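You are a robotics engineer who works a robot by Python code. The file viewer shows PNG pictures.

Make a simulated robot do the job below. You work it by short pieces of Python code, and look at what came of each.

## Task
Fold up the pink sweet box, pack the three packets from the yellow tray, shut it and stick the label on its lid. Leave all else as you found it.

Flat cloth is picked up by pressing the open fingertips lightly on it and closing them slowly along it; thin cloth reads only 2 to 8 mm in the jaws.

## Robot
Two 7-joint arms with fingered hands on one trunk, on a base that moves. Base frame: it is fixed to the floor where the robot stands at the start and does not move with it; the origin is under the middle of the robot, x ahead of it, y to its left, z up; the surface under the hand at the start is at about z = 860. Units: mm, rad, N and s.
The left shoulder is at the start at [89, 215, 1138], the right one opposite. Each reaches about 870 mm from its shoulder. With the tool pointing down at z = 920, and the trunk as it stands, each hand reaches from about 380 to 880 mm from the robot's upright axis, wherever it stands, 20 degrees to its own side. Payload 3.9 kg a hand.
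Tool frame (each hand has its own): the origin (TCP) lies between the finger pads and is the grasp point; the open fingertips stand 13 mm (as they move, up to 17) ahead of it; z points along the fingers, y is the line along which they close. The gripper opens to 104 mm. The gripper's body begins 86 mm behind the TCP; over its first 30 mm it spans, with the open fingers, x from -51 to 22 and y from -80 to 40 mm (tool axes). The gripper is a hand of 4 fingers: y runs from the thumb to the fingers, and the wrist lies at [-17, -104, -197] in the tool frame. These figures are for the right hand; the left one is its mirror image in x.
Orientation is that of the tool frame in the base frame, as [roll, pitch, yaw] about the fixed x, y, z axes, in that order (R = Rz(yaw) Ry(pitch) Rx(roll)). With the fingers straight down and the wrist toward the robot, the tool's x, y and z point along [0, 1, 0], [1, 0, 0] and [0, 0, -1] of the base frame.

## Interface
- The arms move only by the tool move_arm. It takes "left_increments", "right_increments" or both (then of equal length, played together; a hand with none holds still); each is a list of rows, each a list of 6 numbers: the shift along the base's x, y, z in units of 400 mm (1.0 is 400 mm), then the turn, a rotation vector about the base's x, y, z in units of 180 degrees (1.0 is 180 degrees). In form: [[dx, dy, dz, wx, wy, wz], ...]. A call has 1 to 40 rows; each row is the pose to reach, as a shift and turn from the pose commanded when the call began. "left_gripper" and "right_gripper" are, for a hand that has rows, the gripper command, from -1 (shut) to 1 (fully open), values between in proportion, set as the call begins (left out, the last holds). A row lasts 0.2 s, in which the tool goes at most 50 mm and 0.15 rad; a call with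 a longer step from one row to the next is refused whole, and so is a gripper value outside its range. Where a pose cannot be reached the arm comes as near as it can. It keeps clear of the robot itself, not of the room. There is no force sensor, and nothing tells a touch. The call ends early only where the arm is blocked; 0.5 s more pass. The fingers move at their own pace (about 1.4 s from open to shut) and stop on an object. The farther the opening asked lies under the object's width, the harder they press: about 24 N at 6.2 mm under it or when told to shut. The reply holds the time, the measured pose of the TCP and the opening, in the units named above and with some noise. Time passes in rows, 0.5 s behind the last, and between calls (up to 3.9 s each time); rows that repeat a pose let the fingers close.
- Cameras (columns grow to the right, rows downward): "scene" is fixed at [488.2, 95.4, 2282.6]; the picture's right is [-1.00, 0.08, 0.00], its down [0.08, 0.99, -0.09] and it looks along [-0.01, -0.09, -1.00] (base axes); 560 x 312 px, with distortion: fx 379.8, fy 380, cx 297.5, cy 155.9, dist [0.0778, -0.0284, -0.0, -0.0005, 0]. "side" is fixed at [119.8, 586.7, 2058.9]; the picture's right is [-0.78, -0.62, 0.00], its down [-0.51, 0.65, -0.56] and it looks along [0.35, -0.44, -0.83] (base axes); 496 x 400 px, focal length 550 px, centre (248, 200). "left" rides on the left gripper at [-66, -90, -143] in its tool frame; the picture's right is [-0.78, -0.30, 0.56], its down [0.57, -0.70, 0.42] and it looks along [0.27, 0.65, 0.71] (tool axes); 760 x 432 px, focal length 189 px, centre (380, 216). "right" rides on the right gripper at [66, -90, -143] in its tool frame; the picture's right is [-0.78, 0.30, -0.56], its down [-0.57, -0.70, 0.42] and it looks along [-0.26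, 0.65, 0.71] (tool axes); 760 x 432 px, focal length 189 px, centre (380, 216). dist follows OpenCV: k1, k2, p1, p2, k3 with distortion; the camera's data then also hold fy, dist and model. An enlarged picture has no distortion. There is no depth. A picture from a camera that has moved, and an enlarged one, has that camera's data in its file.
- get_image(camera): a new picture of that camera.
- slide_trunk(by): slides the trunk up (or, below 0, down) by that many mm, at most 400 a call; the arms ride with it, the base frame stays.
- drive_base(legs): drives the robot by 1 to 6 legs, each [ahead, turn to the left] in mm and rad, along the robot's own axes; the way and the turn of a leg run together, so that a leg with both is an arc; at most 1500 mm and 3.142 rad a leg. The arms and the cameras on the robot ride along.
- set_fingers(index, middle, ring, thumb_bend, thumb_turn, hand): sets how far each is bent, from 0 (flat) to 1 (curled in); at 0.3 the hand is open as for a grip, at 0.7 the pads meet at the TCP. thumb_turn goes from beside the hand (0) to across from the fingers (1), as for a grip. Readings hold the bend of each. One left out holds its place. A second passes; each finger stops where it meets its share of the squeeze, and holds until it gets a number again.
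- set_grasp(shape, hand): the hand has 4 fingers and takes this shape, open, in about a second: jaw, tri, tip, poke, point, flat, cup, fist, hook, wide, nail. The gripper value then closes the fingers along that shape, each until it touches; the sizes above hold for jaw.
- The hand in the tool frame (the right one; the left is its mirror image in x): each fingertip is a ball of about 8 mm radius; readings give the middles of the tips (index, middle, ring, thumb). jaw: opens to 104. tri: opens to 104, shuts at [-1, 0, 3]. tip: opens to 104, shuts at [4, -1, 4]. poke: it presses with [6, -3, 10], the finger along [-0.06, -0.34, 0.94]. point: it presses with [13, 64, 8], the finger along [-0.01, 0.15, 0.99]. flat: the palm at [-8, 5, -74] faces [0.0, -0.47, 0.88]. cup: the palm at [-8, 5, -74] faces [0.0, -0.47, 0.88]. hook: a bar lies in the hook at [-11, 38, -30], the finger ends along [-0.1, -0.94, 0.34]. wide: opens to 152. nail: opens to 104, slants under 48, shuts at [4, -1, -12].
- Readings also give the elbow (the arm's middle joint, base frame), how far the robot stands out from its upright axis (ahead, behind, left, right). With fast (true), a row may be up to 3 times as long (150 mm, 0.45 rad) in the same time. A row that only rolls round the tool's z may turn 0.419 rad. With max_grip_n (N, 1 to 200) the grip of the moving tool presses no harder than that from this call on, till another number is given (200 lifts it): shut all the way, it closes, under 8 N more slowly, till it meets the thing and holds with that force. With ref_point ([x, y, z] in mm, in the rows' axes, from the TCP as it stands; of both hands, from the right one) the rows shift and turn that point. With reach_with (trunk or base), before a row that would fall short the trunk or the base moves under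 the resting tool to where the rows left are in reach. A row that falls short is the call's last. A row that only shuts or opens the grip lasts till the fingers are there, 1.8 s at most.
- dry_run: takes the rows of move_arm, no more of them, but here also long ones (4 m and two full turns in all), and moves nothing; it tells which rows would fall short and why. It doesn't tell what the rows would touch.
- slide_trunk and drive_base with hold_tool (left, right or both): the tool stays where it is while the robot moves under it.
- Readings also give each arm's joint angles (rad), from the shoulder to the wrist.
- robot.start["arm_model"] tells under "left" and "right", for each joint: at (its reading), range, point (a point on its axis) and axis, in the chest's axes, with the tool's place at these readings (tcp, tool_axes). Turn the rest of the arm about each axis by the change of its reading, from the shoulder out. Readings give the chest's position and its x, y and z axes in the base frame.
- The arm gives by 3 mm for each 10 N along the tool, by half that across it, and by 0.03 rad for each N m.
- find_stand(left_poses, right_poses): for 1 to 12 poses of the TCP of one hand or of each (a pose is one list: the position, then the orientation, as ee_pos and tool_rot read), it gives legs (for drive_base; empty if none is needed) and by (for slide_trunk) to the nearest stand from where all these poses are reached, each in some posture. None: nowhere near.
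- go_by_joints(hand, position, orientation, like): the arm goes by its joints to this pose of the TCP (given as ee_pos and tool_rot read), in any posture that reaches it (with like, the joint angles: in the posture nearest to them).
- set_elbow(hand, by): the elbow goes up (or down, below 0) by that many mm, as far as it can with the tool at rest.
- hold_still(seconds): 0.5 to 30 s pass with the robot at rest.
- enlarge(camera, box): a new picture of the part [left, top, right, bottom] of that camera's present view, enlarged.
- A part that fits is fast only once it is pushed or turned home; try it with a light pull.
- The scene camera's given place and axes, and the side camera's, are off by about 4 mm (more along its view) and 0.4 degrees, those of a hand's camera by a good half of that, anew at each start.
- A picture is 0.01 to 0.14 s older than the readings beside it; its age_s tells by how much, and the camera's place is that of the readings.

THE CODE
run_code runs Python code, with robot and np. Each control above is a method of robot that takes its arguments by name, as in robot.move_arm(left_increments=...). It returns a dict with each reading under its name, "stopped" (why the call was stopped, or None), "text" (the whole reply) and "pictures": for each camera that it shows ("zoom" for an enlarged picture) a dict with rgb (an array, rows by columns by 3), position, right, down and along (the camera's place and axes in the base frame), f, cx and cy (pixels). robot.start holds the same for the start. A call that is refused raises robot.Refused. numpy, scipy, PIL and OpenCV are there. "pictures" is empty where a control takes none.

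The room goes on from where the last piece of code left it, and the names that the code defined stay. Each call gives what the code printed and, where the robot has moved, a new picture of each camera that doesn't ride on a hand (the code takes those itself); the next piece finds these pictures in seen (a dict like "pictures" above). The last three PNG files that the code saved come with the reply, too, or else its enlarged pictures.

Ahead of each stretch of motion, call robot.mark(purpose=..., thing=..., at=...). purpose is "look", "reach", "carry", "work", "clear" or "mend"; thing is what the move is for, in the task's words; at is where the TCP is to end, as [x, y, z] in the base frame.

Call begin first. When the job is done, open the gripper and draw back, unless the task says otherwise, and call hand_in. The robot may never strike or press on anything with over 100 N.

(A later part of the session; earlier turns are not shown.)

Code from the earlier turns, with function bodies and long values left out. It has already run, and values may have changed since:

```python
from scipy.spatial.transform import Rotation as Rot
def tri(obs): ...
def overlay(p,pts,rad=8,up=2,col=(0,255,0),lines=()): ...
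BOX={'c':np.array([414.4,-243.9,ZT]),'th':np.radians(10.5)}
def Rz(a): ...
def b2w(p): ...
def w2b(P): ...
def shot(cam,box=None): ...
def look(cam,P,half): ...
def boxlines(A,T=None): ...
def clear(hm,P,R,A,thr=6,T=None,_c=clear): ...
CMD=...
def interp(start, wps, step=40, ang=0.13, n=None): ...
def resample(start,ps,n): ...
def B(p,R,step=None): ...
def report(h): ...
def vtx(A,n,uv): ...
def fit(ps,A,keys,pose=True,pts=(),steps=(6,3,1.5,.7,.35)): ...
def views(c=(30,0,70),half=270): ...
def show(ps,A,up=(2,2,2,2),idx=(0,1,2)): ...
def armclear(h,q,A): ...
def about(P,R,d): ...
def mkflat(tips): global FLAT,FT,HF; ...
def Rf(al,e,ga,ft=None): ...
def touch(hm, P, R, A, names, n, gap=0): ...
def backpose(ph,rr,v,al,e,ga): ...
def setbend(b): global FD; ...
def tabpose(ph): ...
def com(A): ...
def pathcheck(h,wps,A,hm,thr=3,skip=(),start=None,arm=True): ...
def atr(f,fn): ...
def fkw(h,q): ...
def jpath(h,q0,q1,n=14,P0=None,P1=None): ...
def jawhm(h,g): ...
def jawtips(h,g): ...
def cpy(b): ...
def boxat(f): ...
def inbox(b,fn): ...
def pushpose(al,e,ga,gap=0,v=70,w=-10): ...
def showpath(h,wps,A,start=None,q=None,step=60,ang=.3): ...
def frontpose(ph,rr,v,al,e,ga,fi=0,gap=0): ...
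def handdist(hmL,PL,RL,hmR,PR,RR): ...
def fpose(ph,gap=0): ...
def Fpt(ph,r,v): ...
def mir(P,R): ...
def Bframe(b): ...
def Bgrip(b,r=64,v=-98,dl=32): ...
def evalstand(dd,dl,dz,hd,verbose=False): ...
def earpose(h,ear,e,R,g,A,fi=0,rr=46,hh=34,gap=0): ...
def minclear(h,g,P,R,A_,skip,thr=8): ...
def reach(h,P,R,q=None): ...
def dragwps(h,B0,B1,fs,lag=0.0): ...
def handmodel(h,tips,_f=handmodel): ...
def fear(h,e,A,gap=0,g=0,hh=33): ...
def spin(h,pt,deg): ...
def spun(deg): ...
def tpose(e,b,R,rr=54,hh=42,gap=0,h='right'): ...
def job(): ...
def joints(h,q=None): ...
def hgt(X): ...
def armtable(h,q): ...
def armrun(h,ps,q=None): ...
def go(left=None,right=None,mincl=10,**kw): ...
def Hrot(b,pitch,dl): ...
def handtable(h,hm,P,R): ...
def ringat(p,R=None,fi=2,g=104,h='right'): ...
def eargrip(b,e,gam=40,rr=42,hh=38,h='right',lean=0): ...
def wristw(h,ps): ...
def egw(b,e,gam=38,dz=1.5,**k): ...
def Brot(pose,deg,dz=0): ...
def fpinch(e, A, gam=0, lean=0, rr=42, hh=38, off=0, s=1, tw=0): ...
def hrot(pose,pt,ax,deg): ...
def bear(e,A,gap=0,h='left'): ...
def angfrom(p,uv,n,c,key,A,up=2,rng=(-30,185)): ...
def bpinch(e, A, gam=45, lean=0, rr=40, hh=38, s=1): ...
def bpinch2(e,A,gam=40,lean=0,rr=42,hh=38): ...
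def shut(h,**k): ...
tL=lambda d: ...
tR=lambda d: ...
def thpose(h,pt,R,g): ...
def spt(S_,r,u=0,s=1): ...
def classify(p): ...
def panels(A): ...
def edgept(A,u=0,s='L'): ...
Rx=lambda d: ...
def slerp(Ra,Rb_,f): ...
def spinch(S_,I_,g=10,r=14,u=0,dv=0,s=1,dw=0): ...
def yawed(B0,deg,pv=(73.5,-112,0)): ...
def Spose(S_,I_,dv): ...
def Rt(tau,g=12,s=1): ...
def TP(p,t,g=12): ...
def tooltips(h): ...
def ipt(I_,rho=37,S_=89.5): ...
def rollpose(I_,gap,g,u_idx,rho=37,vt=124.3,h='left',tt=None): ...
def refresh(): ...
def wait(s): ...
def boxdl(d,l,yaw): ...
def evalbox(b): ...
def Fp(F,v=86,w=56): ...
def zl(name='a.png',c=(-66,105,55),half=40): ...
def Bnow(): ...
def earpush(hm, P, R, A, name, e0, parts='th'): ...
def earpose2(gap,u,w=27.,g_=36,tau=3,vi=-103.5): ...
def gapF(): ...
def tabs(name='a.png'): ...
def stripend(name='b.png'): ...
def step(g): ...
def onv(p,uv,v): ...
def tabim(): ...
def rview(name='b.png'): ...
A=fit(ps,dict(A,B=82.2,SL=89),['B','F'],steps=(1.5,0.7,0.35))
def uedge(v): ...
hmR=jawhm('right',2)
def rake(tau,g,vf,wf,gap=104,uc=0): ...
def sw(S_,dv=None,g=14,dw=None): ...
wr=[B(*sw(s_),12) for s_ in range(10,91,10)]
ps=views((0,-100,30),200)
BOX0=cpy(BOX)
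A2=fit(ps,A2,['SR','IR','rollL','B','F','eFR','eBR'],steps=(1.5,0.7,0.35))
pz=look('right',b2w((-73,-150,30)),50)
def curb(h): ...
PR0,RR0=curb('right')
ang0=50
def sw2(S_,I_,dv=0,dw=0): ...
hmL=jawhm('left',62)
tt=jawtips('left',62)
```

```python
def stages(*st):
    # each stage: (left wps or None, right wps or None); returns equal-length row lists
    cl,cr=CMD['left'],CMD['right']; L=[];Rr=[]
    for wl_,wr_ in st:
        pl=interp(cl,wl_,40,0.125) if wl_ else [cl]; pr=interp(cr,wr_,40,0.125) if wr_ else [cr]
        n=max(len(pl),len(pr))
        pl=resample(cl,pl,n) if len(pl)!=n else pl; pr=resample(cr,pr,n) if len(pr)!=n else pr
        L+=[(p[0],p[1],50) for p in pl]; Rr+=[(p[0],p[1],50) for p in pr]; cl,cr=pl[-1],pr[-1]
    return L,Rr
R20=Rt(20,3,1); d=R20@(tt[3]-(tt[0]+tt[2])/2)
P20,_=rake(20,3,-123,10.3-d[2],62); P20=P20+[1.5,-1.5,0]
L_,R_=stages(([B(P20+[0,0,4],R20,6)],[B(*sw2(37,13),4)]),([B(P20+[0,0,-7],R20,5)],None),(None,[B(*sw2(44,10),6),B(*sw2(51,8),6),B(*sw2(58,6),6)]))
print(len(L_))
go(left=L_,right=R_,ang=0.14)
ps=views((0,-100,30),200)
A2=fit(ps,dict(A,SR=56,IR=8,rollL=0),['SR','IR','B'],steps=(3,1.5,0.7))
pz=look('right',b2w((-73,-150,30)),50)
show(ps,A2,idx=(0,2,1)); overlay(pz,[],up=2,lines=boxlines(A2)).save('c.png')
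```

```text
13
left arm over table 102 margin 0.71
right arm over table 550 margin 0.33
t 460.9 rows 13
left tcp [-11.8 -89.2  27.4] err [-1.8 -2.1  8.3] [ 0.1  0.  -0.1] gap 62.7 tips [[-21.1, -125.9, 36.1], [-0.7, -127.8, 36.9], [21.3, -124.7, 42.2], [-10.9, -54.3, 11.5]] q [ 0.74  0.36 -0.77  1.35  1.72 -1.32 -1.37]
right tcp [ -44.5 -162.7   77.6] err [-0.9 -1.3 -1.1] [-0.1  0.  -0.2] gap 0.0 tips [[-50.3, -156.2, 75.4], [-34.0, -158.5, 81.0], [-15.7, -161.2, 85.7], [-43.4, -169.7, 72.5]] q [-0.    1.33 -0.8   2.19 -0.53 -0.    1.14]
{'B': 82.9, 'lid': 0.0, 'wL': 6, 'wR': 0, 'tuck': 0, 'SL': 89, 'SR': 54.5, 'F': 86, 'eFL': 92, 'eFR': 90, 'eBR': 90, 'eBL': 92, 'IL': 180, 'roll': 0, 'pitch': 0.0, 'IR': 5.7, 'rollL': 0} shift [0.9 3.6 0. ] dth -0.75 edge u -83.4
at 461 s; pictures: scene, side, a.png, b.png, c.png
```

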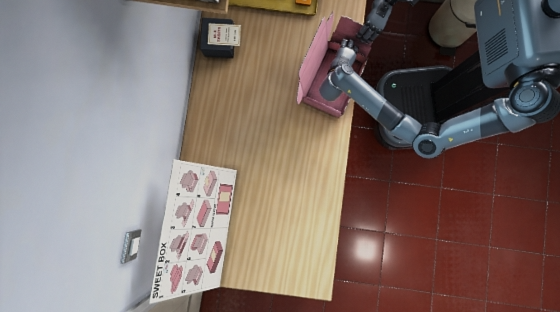

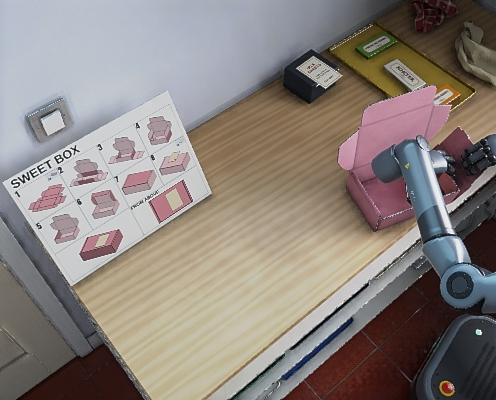

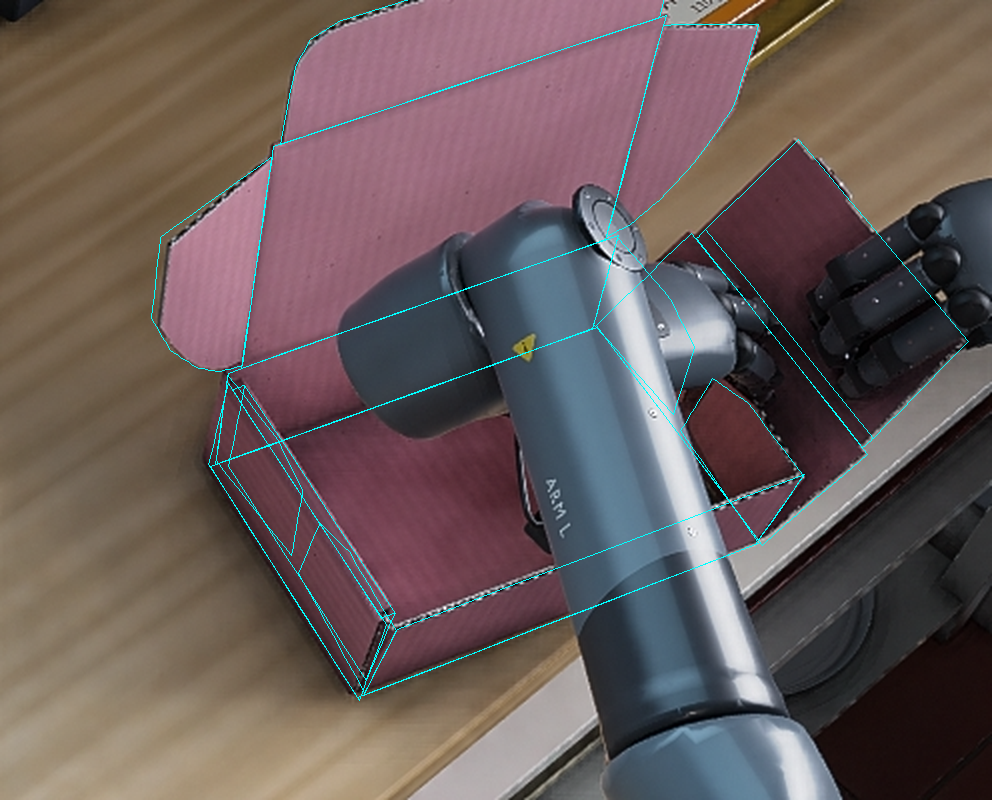

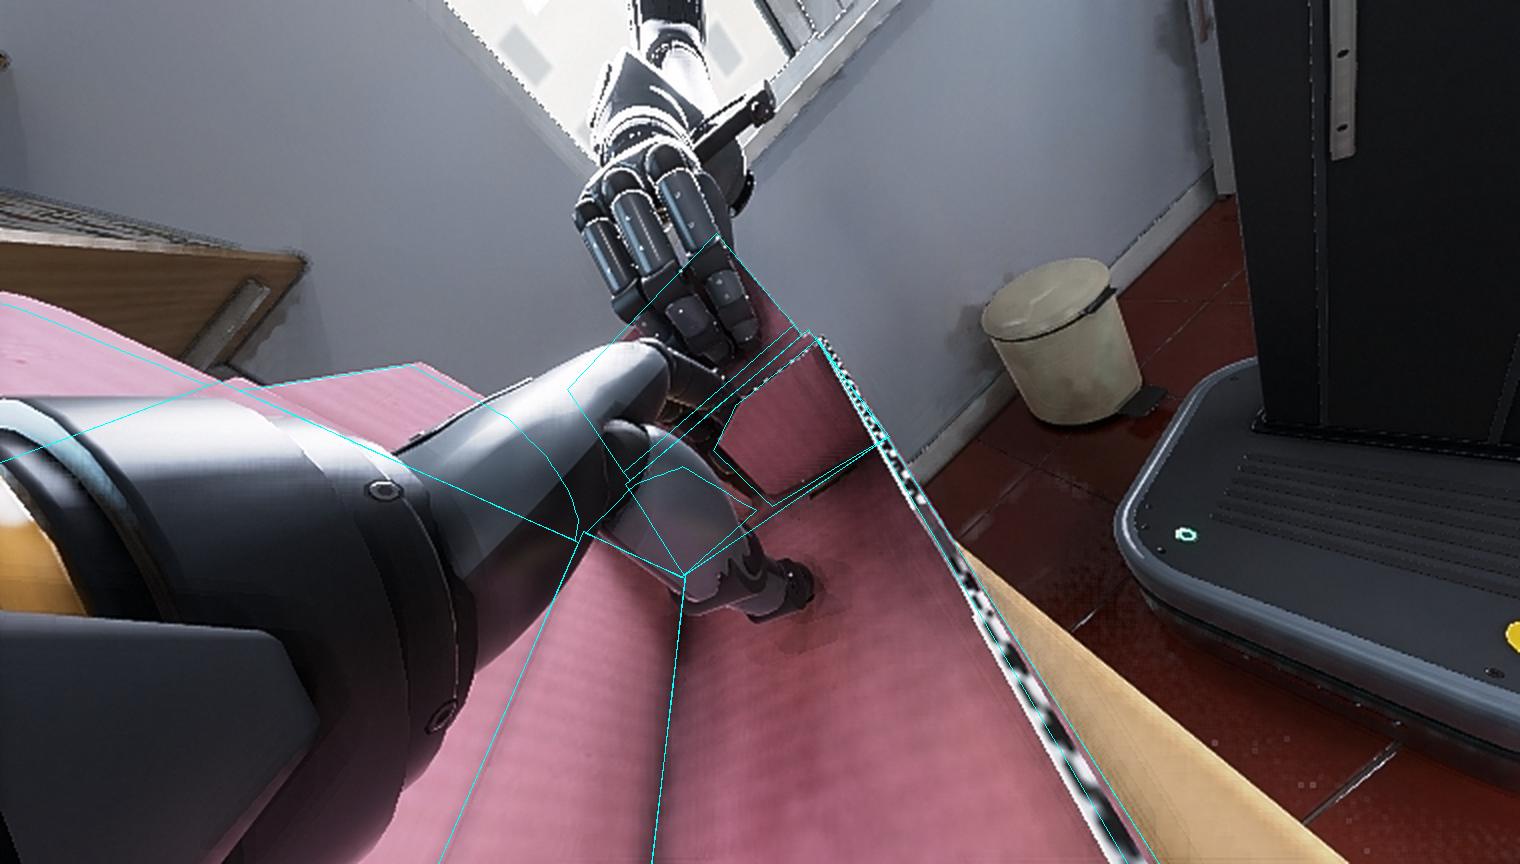

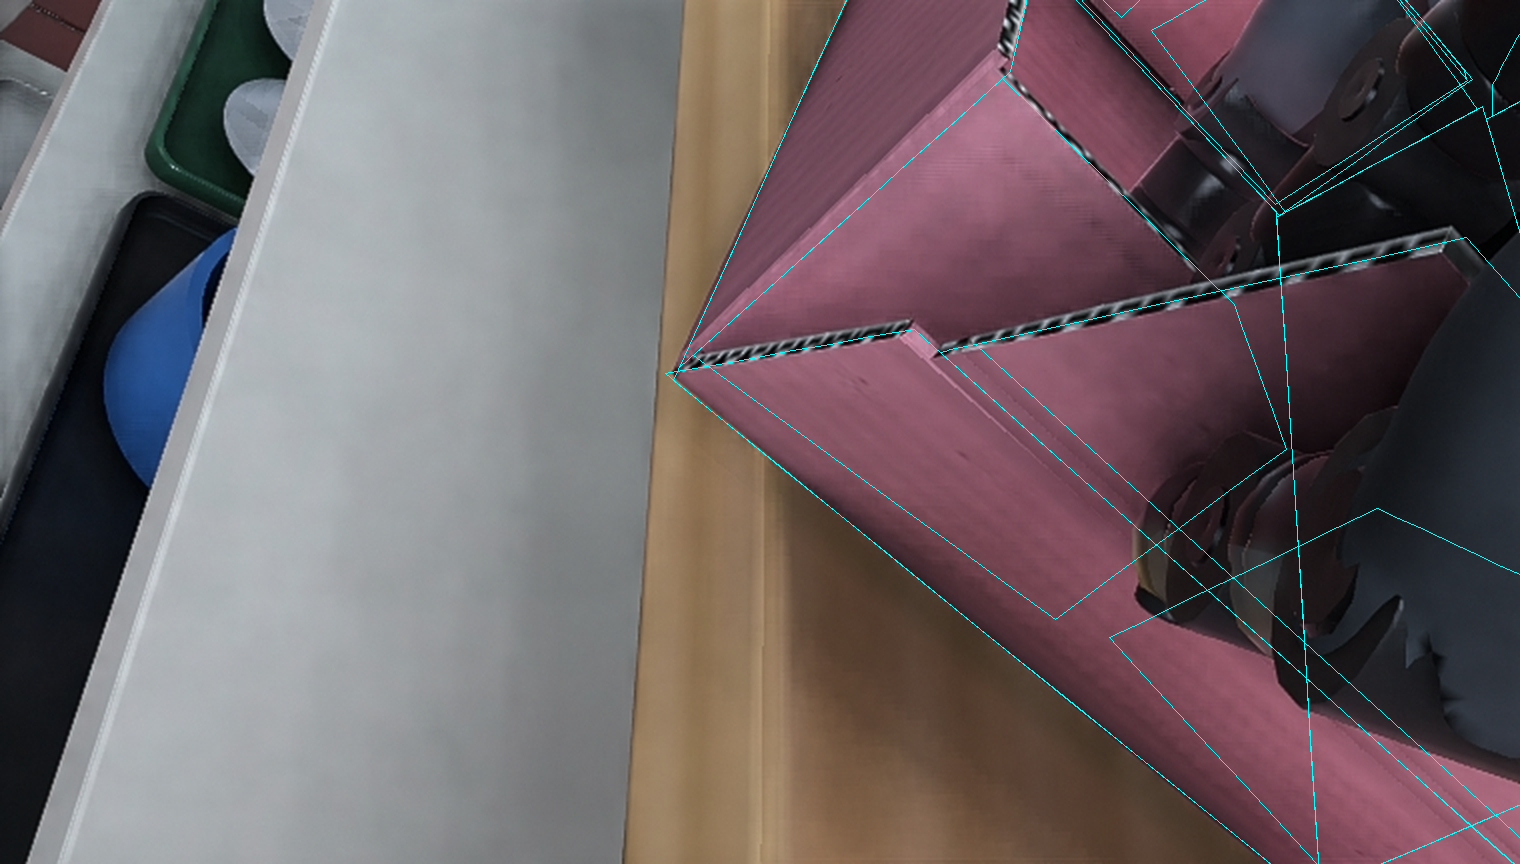

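```python
A.update(SR=55,IR=7,eFR=88,eBR=88)
P0,R0=curb('left'); Ran=Rt(12,8,1); Pan=np.array([-8,22,14.])
wl=[B(P0+[0,2,14],R0,10),B(P0+[0,12,48],R0,17),B([-9,-35,72],slerp(R0,Ran,.4),25),B(Pan+[0,0,28],Ran,22)]
pathcheck('left',wl[:3],A,jawhm('left',62),thr=4); pathcheck('left',wl[3:]+[B(Pan,Ran)],A,jawhm('left',14),thr=8,start=wl[2][:2])
print([handdist(jawhm('left',62),w2b(P),Rz(-BOX['th'])@R,hmR,*curb('right'))[0] for P,R in interp(CMD['left'],wl,15,.1)])
robot.mark(purpose='reach',thing='base of the pink sweet box, to hold it down',at=[float(x) for x in b2w(Pan)])
go(left=wl[:2]); go(left=wl[2:],lg=12)
ps=views((0,-60,30),220)
A2=fit(ps,dict(A,SR=48,IR=15,rollL=2),['SR','IR','B','rollL'],steps=(3,1.5,0.7))
pz=look('left',b2w((0,-115,30)),90)
show(ps,A2,idx=(0,3,1)); overlay(pz,[],up=2,lines=boxlines(A2)).save('c.png')
```

```text
left clear: {'th3-base': (0.2, 0.0), 'index1-eFR': (2.1, 0.0), 'index2-eFR': (-0.8, 0.0), 'middle2-eFR': (3.9, 0.0), 'ring2-eBR': (-0.3, 0.0), 'ring3-eBR': (-2.9, 0.5), 'index3-SR': (-0.1, 0.0), 'middle3-SR': (1.3, 0.0), 'th3-table': (2.0, 0.0), 'index3-eFR': (-1.6, 0.5), 'middle3-eFR': (3.7, 0.33), 'middle3-eBR': (2.7, 0.5)} | every row is in reach
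left clear: {'index3-base': (2.6, 1.0), 'middle3-base': (5.1, 1.0), 'th3-base': (-2.2, 1.0), 'index3-table': (4.4, 1.0), 'middle3-table': (6.9, 1.0), 'th3-table': (-0.4, 1.0)} | every row is in reach
[20, 19, 19, 21, 22, 42, 63, 83, 102, 121]
left arm over table 109 margin 0.67
t 462.6 rows 5
left tcp [-11.2 -78.5  66.3] err [-1.4  0.2 -0.8] [-0.1  0.  -0.1] gap 60.5 tips [[-19.9, -116.4, 75.9], [0.3, -115.4, 76.1], [22.4, -113.6, 81.2], [-12.0, -42.7, 49.9]] q [ 0.77  0.43 -0.74  1.43  1.76 -1.35 -1.3 ]
left arm over table 136 margin 0.63
t 464.0 rows 5
left tcp [-11.4  22.3  43.4] err [-3.4  0.3  1.4] [-0.3  0.3 -0.2] gap 23.7 tips [[-20.5, -12.6, 46.1], [-0.2, 8.8, 44.2], [19.4, 6.7, 50.6], [-10.4, 35.7, 36.9]] q [ 0.77  0.53 -0.7   1.36  1.71 -1.41 -1.48]
{'B': 78.4, 'lid': 0.0, 'wL': 6, 'wR': 0, 'tuck': 0, 'SL': 89, 'SR': 39.0, 'F': 86, 'eFL': 92, 'eFR': 88, 'eBR': 88, 'eBL': 92, 'IL': 180, 'roll': 0, 'pitch': 0.0, 'IR': 17.2, 'rollL': 2.0} shift [ 5. 11.  0.] dth -1.39 edge u -91.4
at 464 s; pictures: scene, side, a.png, b.png, c.png
```

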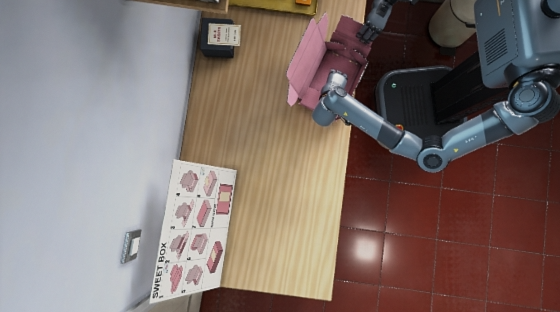

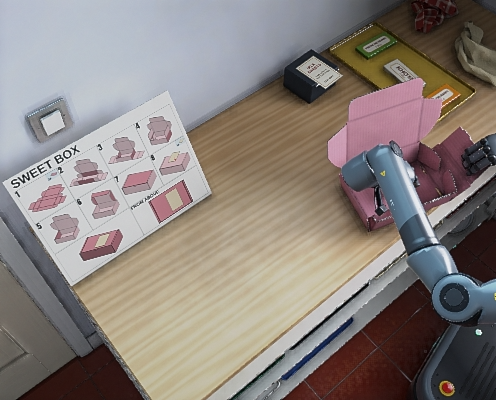

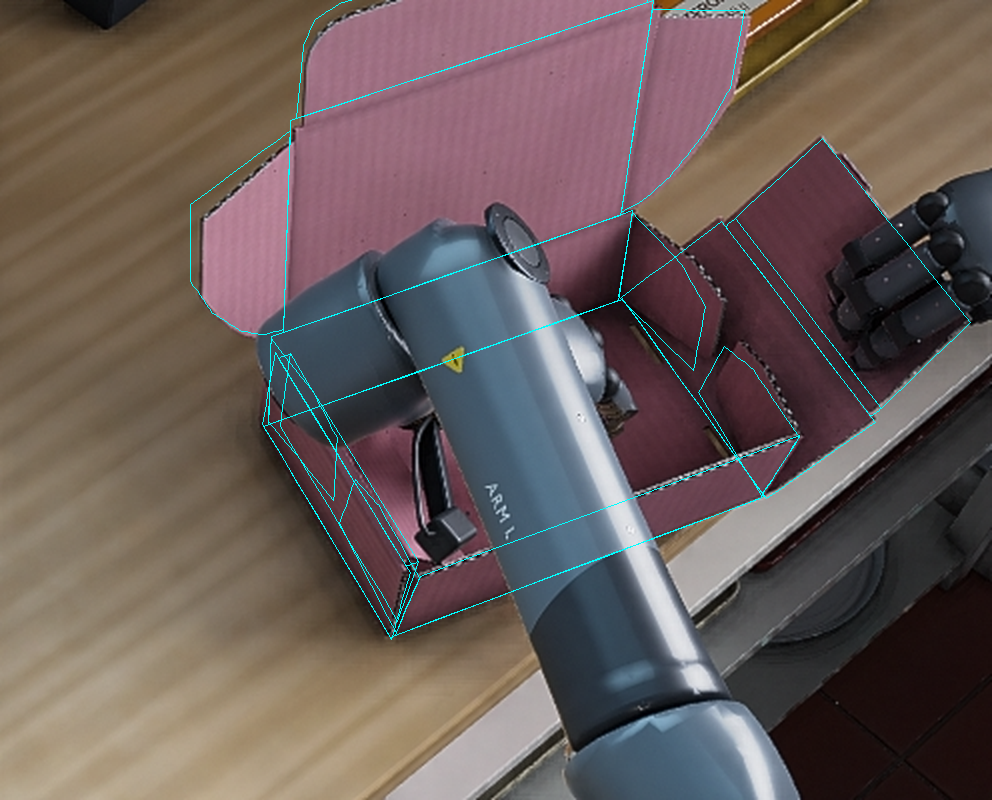

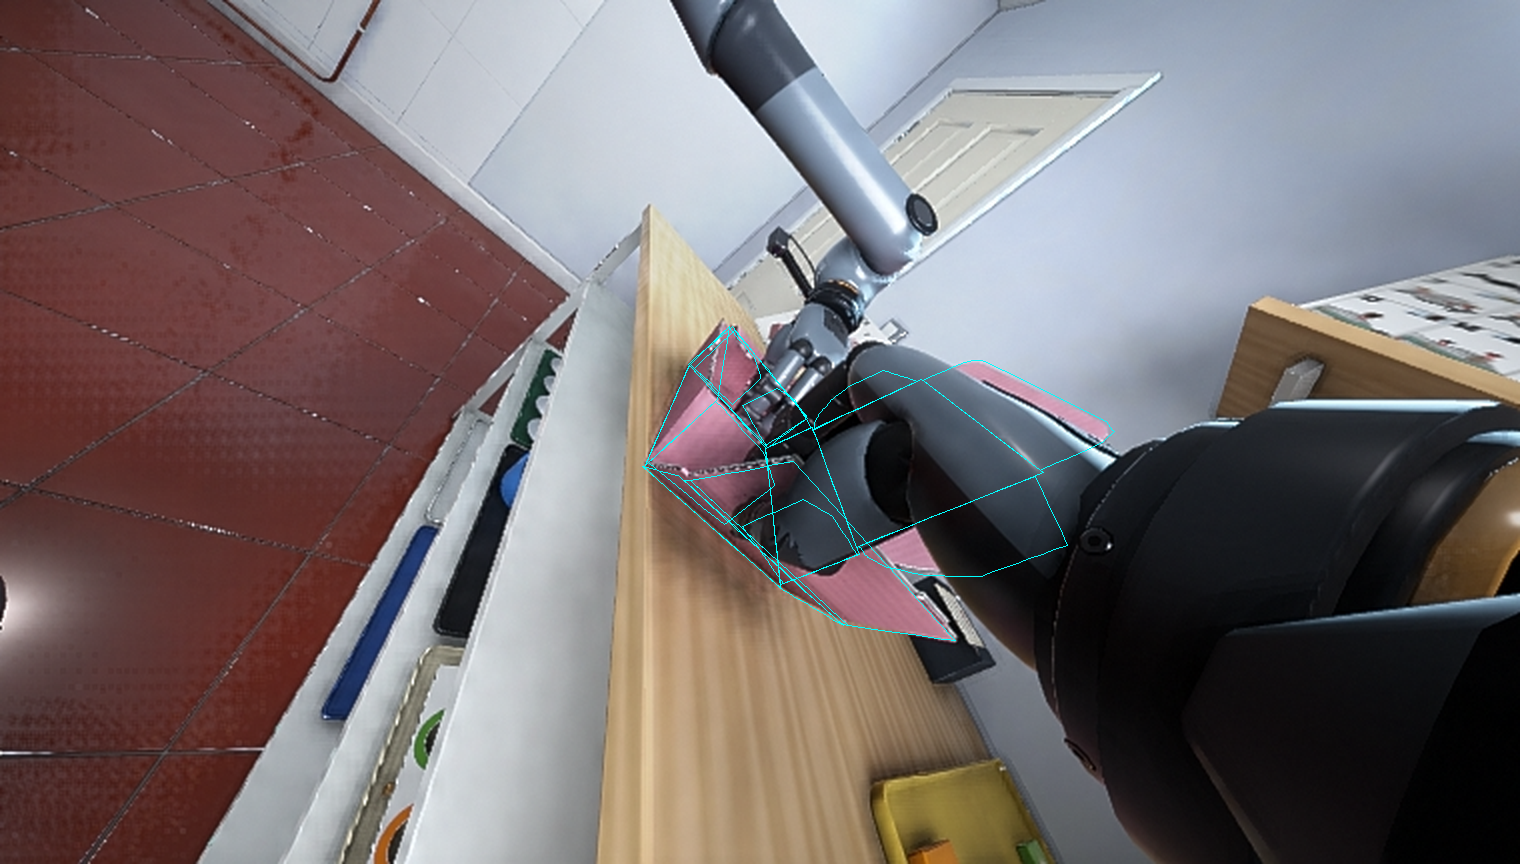

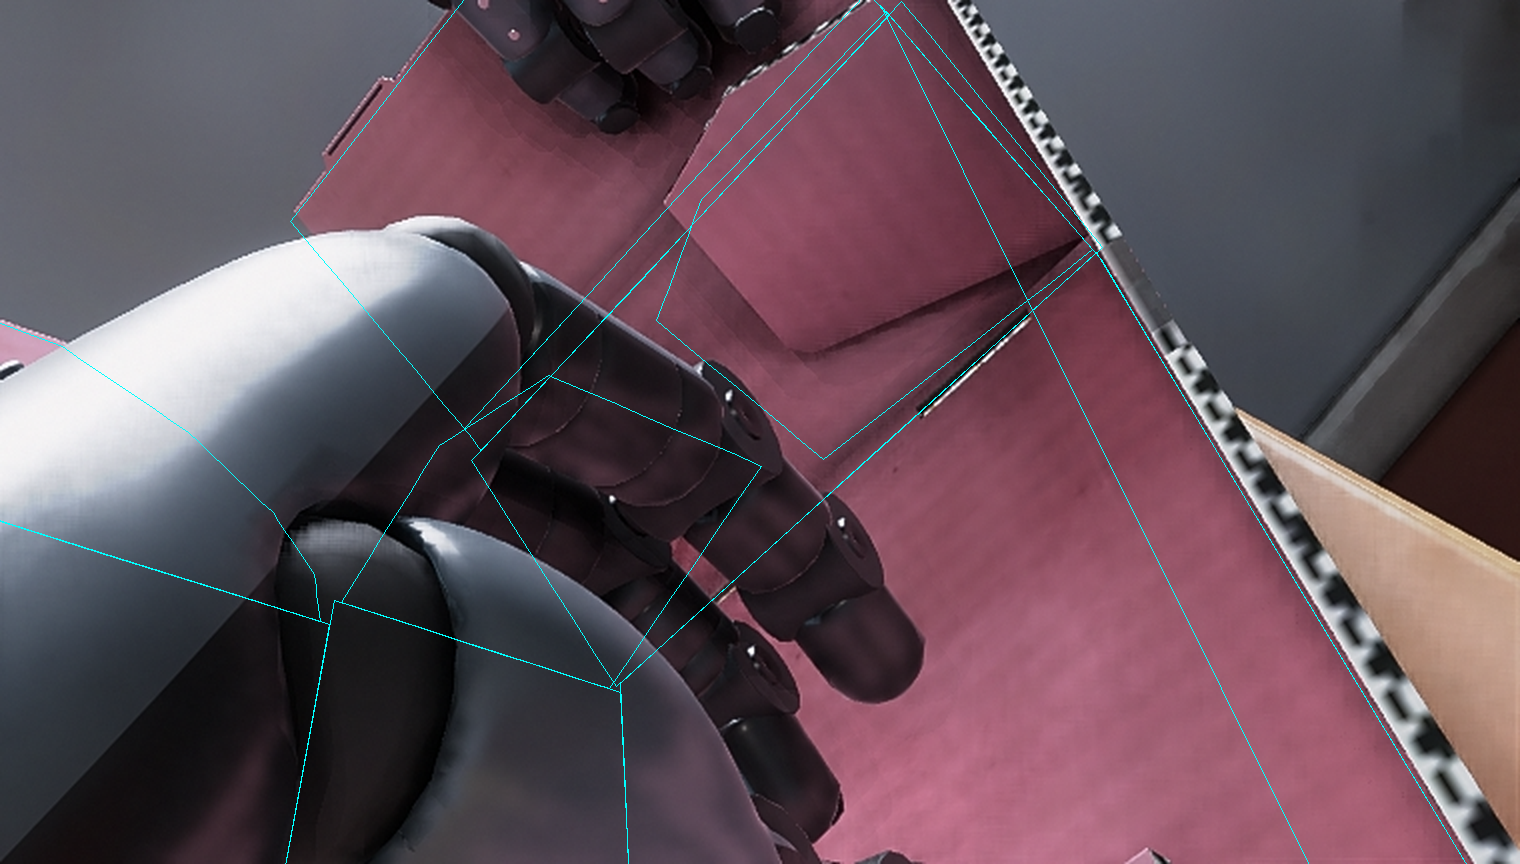

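```python
A3=dict(A2,eFR=75,eBR=75,F=82,SR=42,IR=18,rollL=3,wL=12)
A3=fit(ps,A3,['SR','IR','B','rollL','pitch','F','eFR','eBR','wL'],steps=(3,1.5,0.7,0.35))
pz=look('right',b2w((-50,107,40)),60)
show(ps,A3,idx=(0,1,2)); overlay(pz,[],up=2,lines=boxlines(A3)).save('b.png')
```

```text
{'B': 78.4, 'lid': 0.0, 'wL': 14.9, 'wR': 0, 'tuck': 0, 'SL': 89, 'SR': 39.0, 'F': 82.0, 'eFL': 92, 'eFR': 70.6, 'eBR': 83.7, 'eBL': 92, 'IL': 180, 'roll': 0, 'pitch': 0.0, 'IR': 16.5, 'rollL': 2.3} shift [ 0.8 -0.4  0. ] dth -0.23 edge u -92.0
at 464 s; pictures: a.png, c.png, b.png
```

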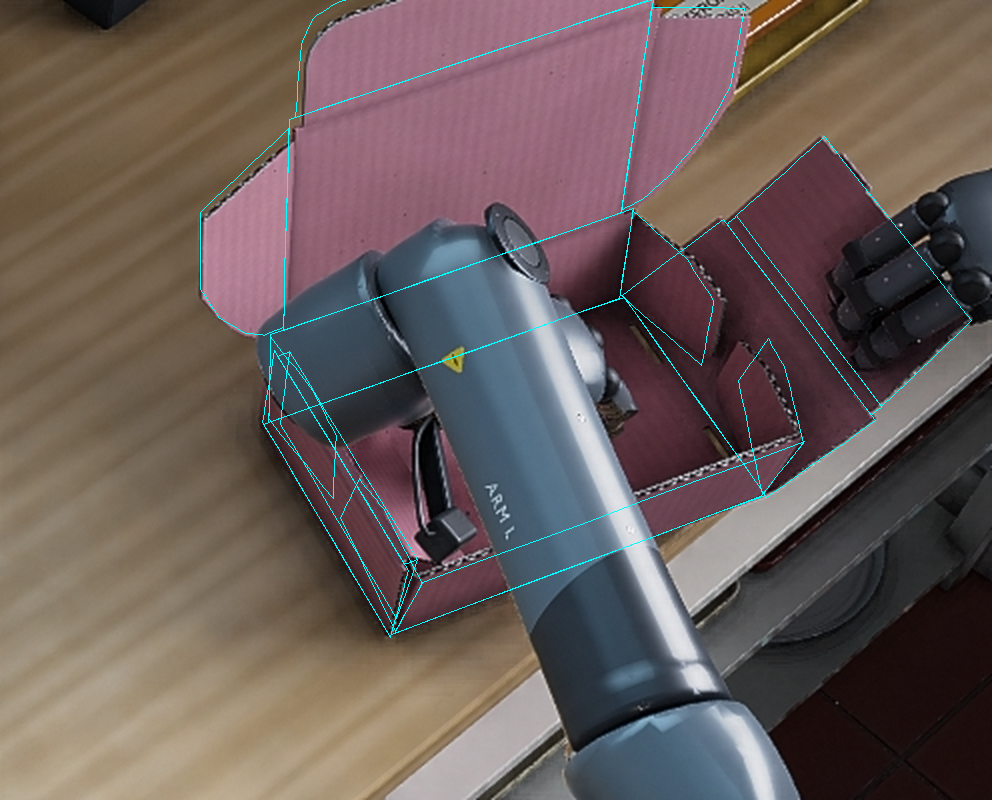

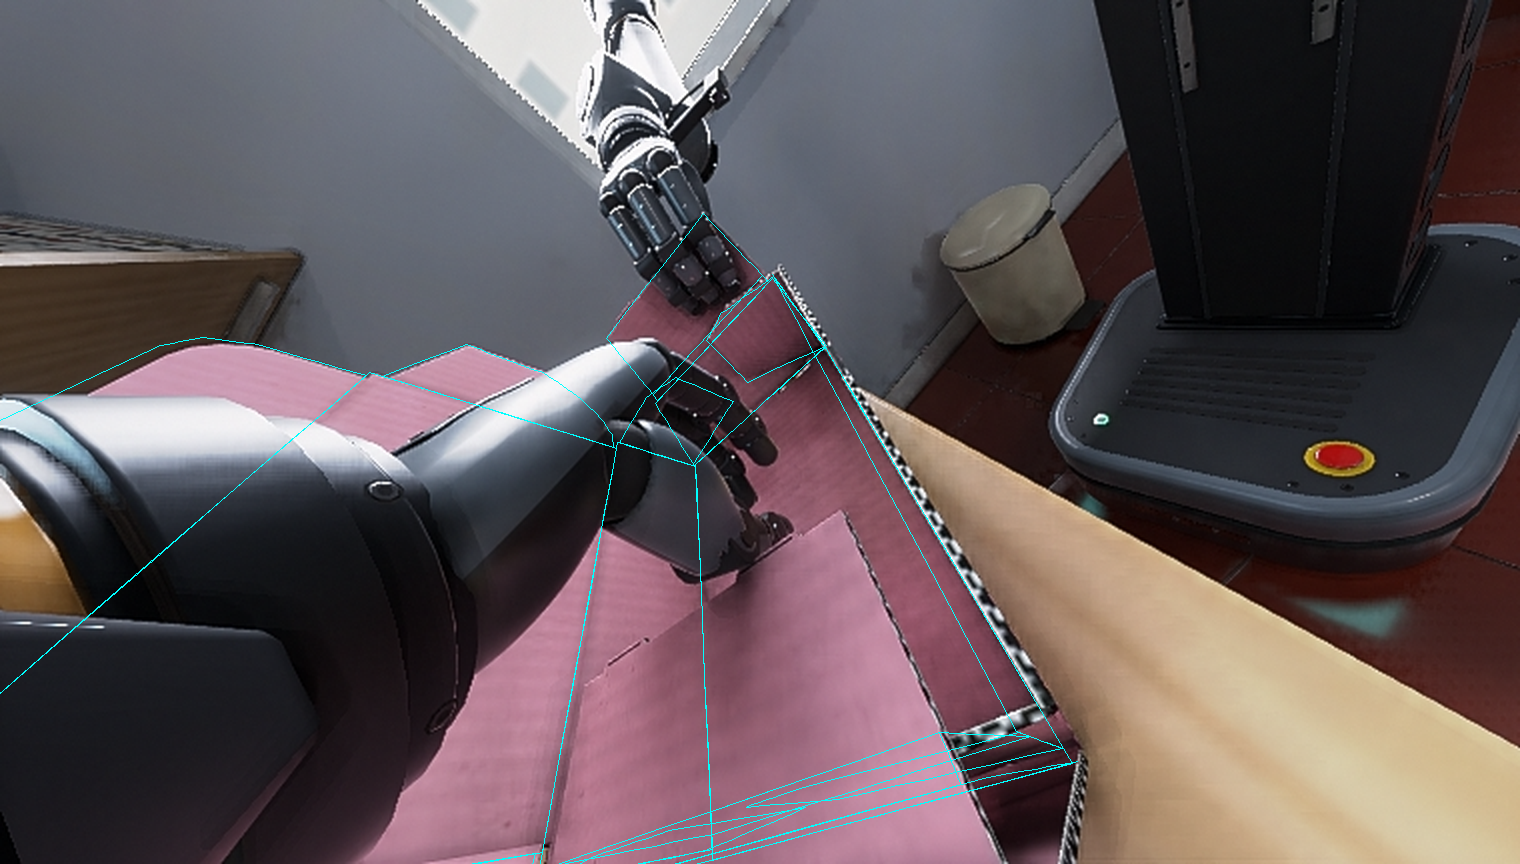

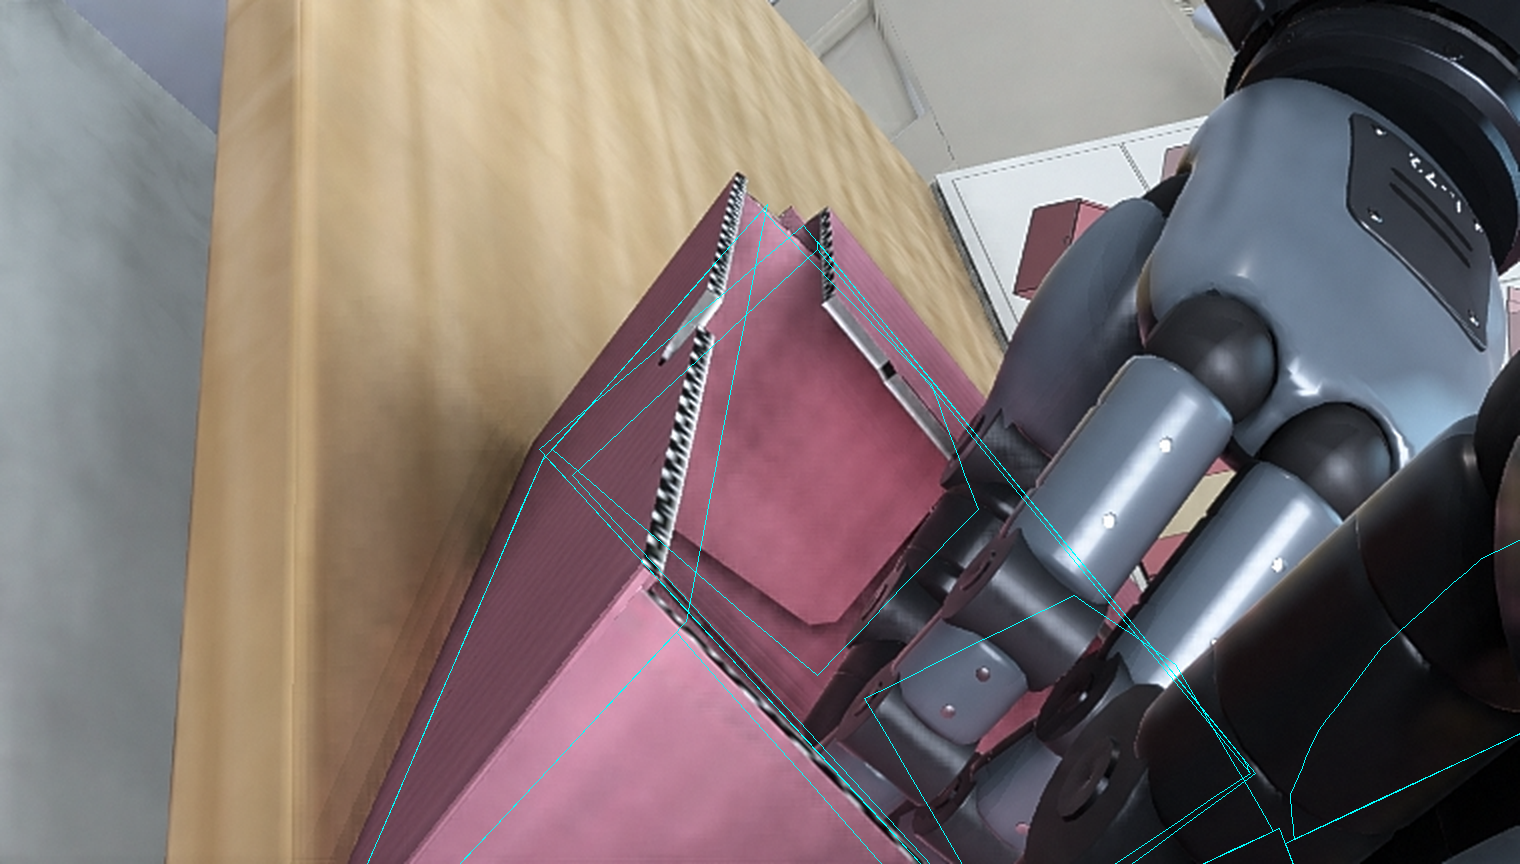

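```python
pa=look('side',b2w((-20,100,40)),90); pb=look('scene',b2w((-20,100,40)),90); pc=shot('left')
A3=dict(A3,SL=86,IL=112,F=80,eFR=78,eBR=78)
A3=fit([pa,pb,pc,ps[3]],A3,['SL','IL','F'],steps=(3,1.5,0.7))
for n,p in zip('abc',(pa,pb,pc)): overlay(p,[],up=2,lines=boxlines(A3)).save(n+'.png')
report('left'); report('right')
```

```text
{'B': 78.4, 'lid': 0.0, 'wL': 14.9, 'wR': 0, 'tuck': 0, 'SL': 79.3, 'SR': 39.0, 'F': 81.5, 'eFL': 92, 'eFR': 78, 'eBR': 78, 'eBL': 92, 'IL': 124.7, 'roll': 0, 'pitch': 0.0, 'IR': 16.5, 'rollL': 2.3} shift [-0.9  5.4  0. ] dth -1.12 edge u -92.9
left tcp [-16.8   5.4  43.4] err [-3.5  0.   1.4] [-0.3  0.2 -0.2] gap 23.7 tips [[-24.2, -29.9, 46.0], [-5.0, -7.5, 44.1], [14.7, -8.7, 50.5], [-16.5, 18.9, 36.8]] q [ 0.77  0.53 -0.7   1.36  1.71 -1.41 -1.48]
right tcp [ -39.1 -185.3   78. ] err [-0.4 -1.8 -0.6] [ 0.   0.1 -0.1] gap 0.0 tips [[-45.9, -178.0, 76.1], [-28.0, -179.4, 79.3], [-10.1, -183.4, 85.6], [-39.5, -191.7, 72.6]] q [-0.02  1.33 -0.79  2.19 -0.53 -0.    1.13]
at 464 s; pictures: a.png, b.png, c.png
```

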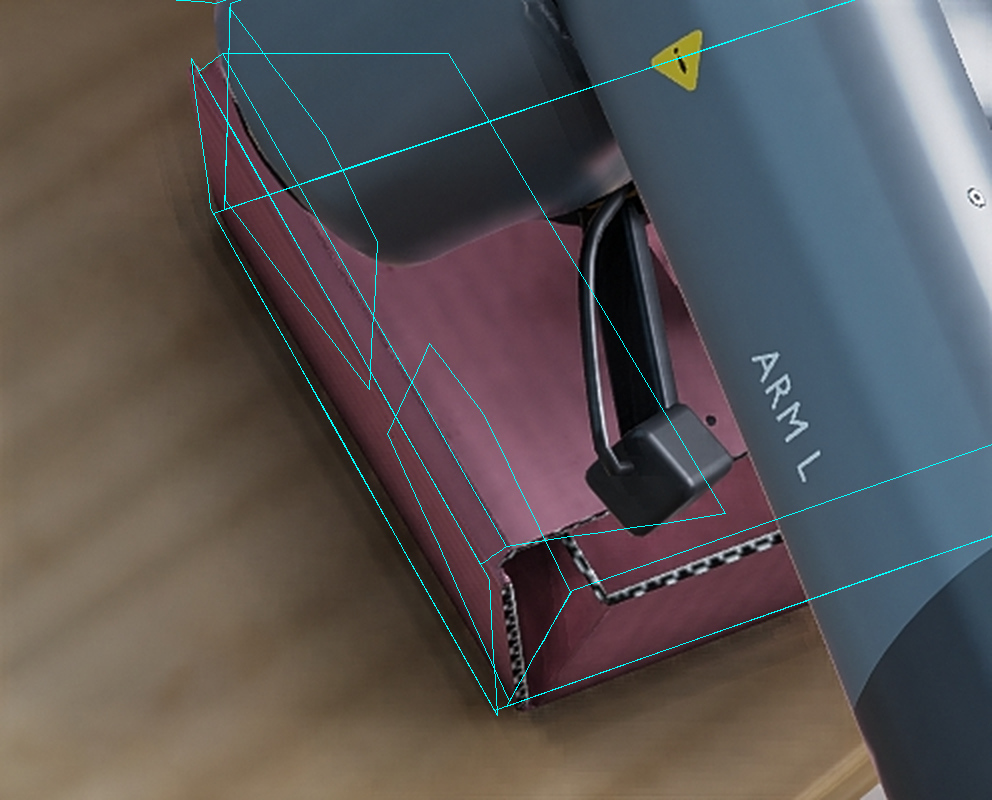

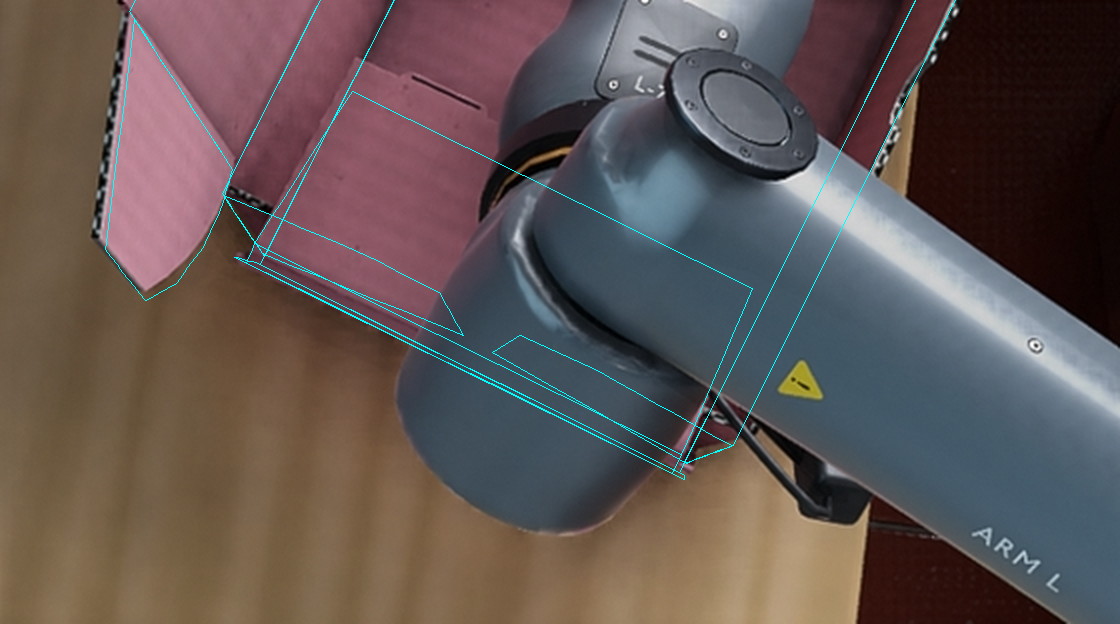

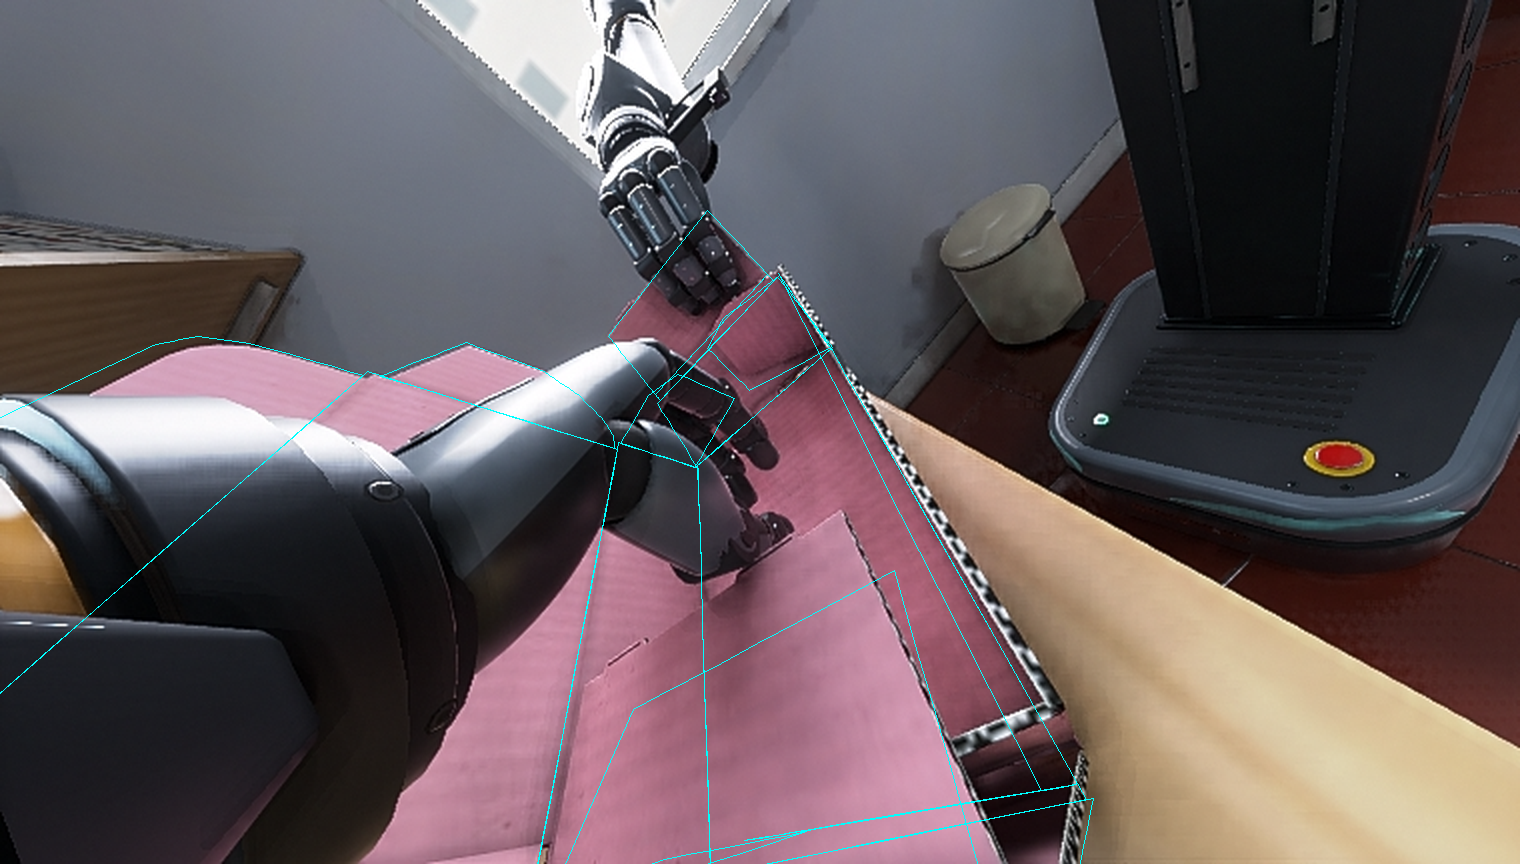

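```python
def T3(*obs): 
    X=tri([(p,np.array(uv)/2) for p,uv in obs]); return X
try:
    for nm,obs in dict(ILback=((pb,(357,58)),(pc,(585,685))),ILfront=((pz,(825,301)),(pc,(845,512))),FtopL=((pa,(607,603)),(pc,(1052,708)),(pz,(740,174))),SLtopF=((pa,(503,580)),(pc,(1083,755))),baseFL=((pa,(530,712)),(pz,(535,442)))).items():
        r=T3(*obs); print(nm,w2b(r[0] if isinstance(r,tuple) else r).round(1),r[1] if isinstance(r,tuple) else '')
except Exception as e: print(e)
```

```text
(ps, A, keys, pose=True, pts=(), steps=(6, 3, 1.5, 0.7, 0.35))
ILback [68.8 59.1 72.1] [1.51 1.51]
ILfront [-71.   56.9  74.5] [0.31 0.31]
FtopL [-90.5 107.6  67.7] [2.17 1.65 1.04]
SLtopF [-81.2 118.   60. ] [10.84 10.84]
baseFL [-77.5 108.    1.7] [0.48 0.48]
at 464 s; pictures: none, as the robot has not moved
```

```python
BOX['c']=b2w((-1,-6.5,0)); BOX['th']+=np.radians(1.0)
A3=dict(A3,SL=76,IL=100,F=77,B=77,eFR=78,eBR=78,eFL=88,eBL=88)
allp=[ps[0],ps[1],pc,ps[3],pa,pb,pz]
A3=fit(allp,A3,['SL','IL','F','B','SR','IR','rollL','eFR','eBR','eFL','lid'],steps=(2,1,0.5))
show([ps[0],pb,pc],A3)
```

```text
{'B': 77.0, 'lid': 2.0, 'wL': 14.9, 'wR': 0, 'tuck': 0, 'SL': 76.0, 'SR': 39.0, 'F': 81.0, 'eFL': 83.0, 'eFR': 69.5, 'eBR': 84.5, 'eBL': 88, 'IL': 96.0, 'roll': 0, 'pitch': 0.0, 'IR': 16.5, 'rollL': 2.3} shift [2.4 1.2 0. ] dth 0.0 edge u -92.4
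at 464 s; pictures: a.png, b.png, c.png
```

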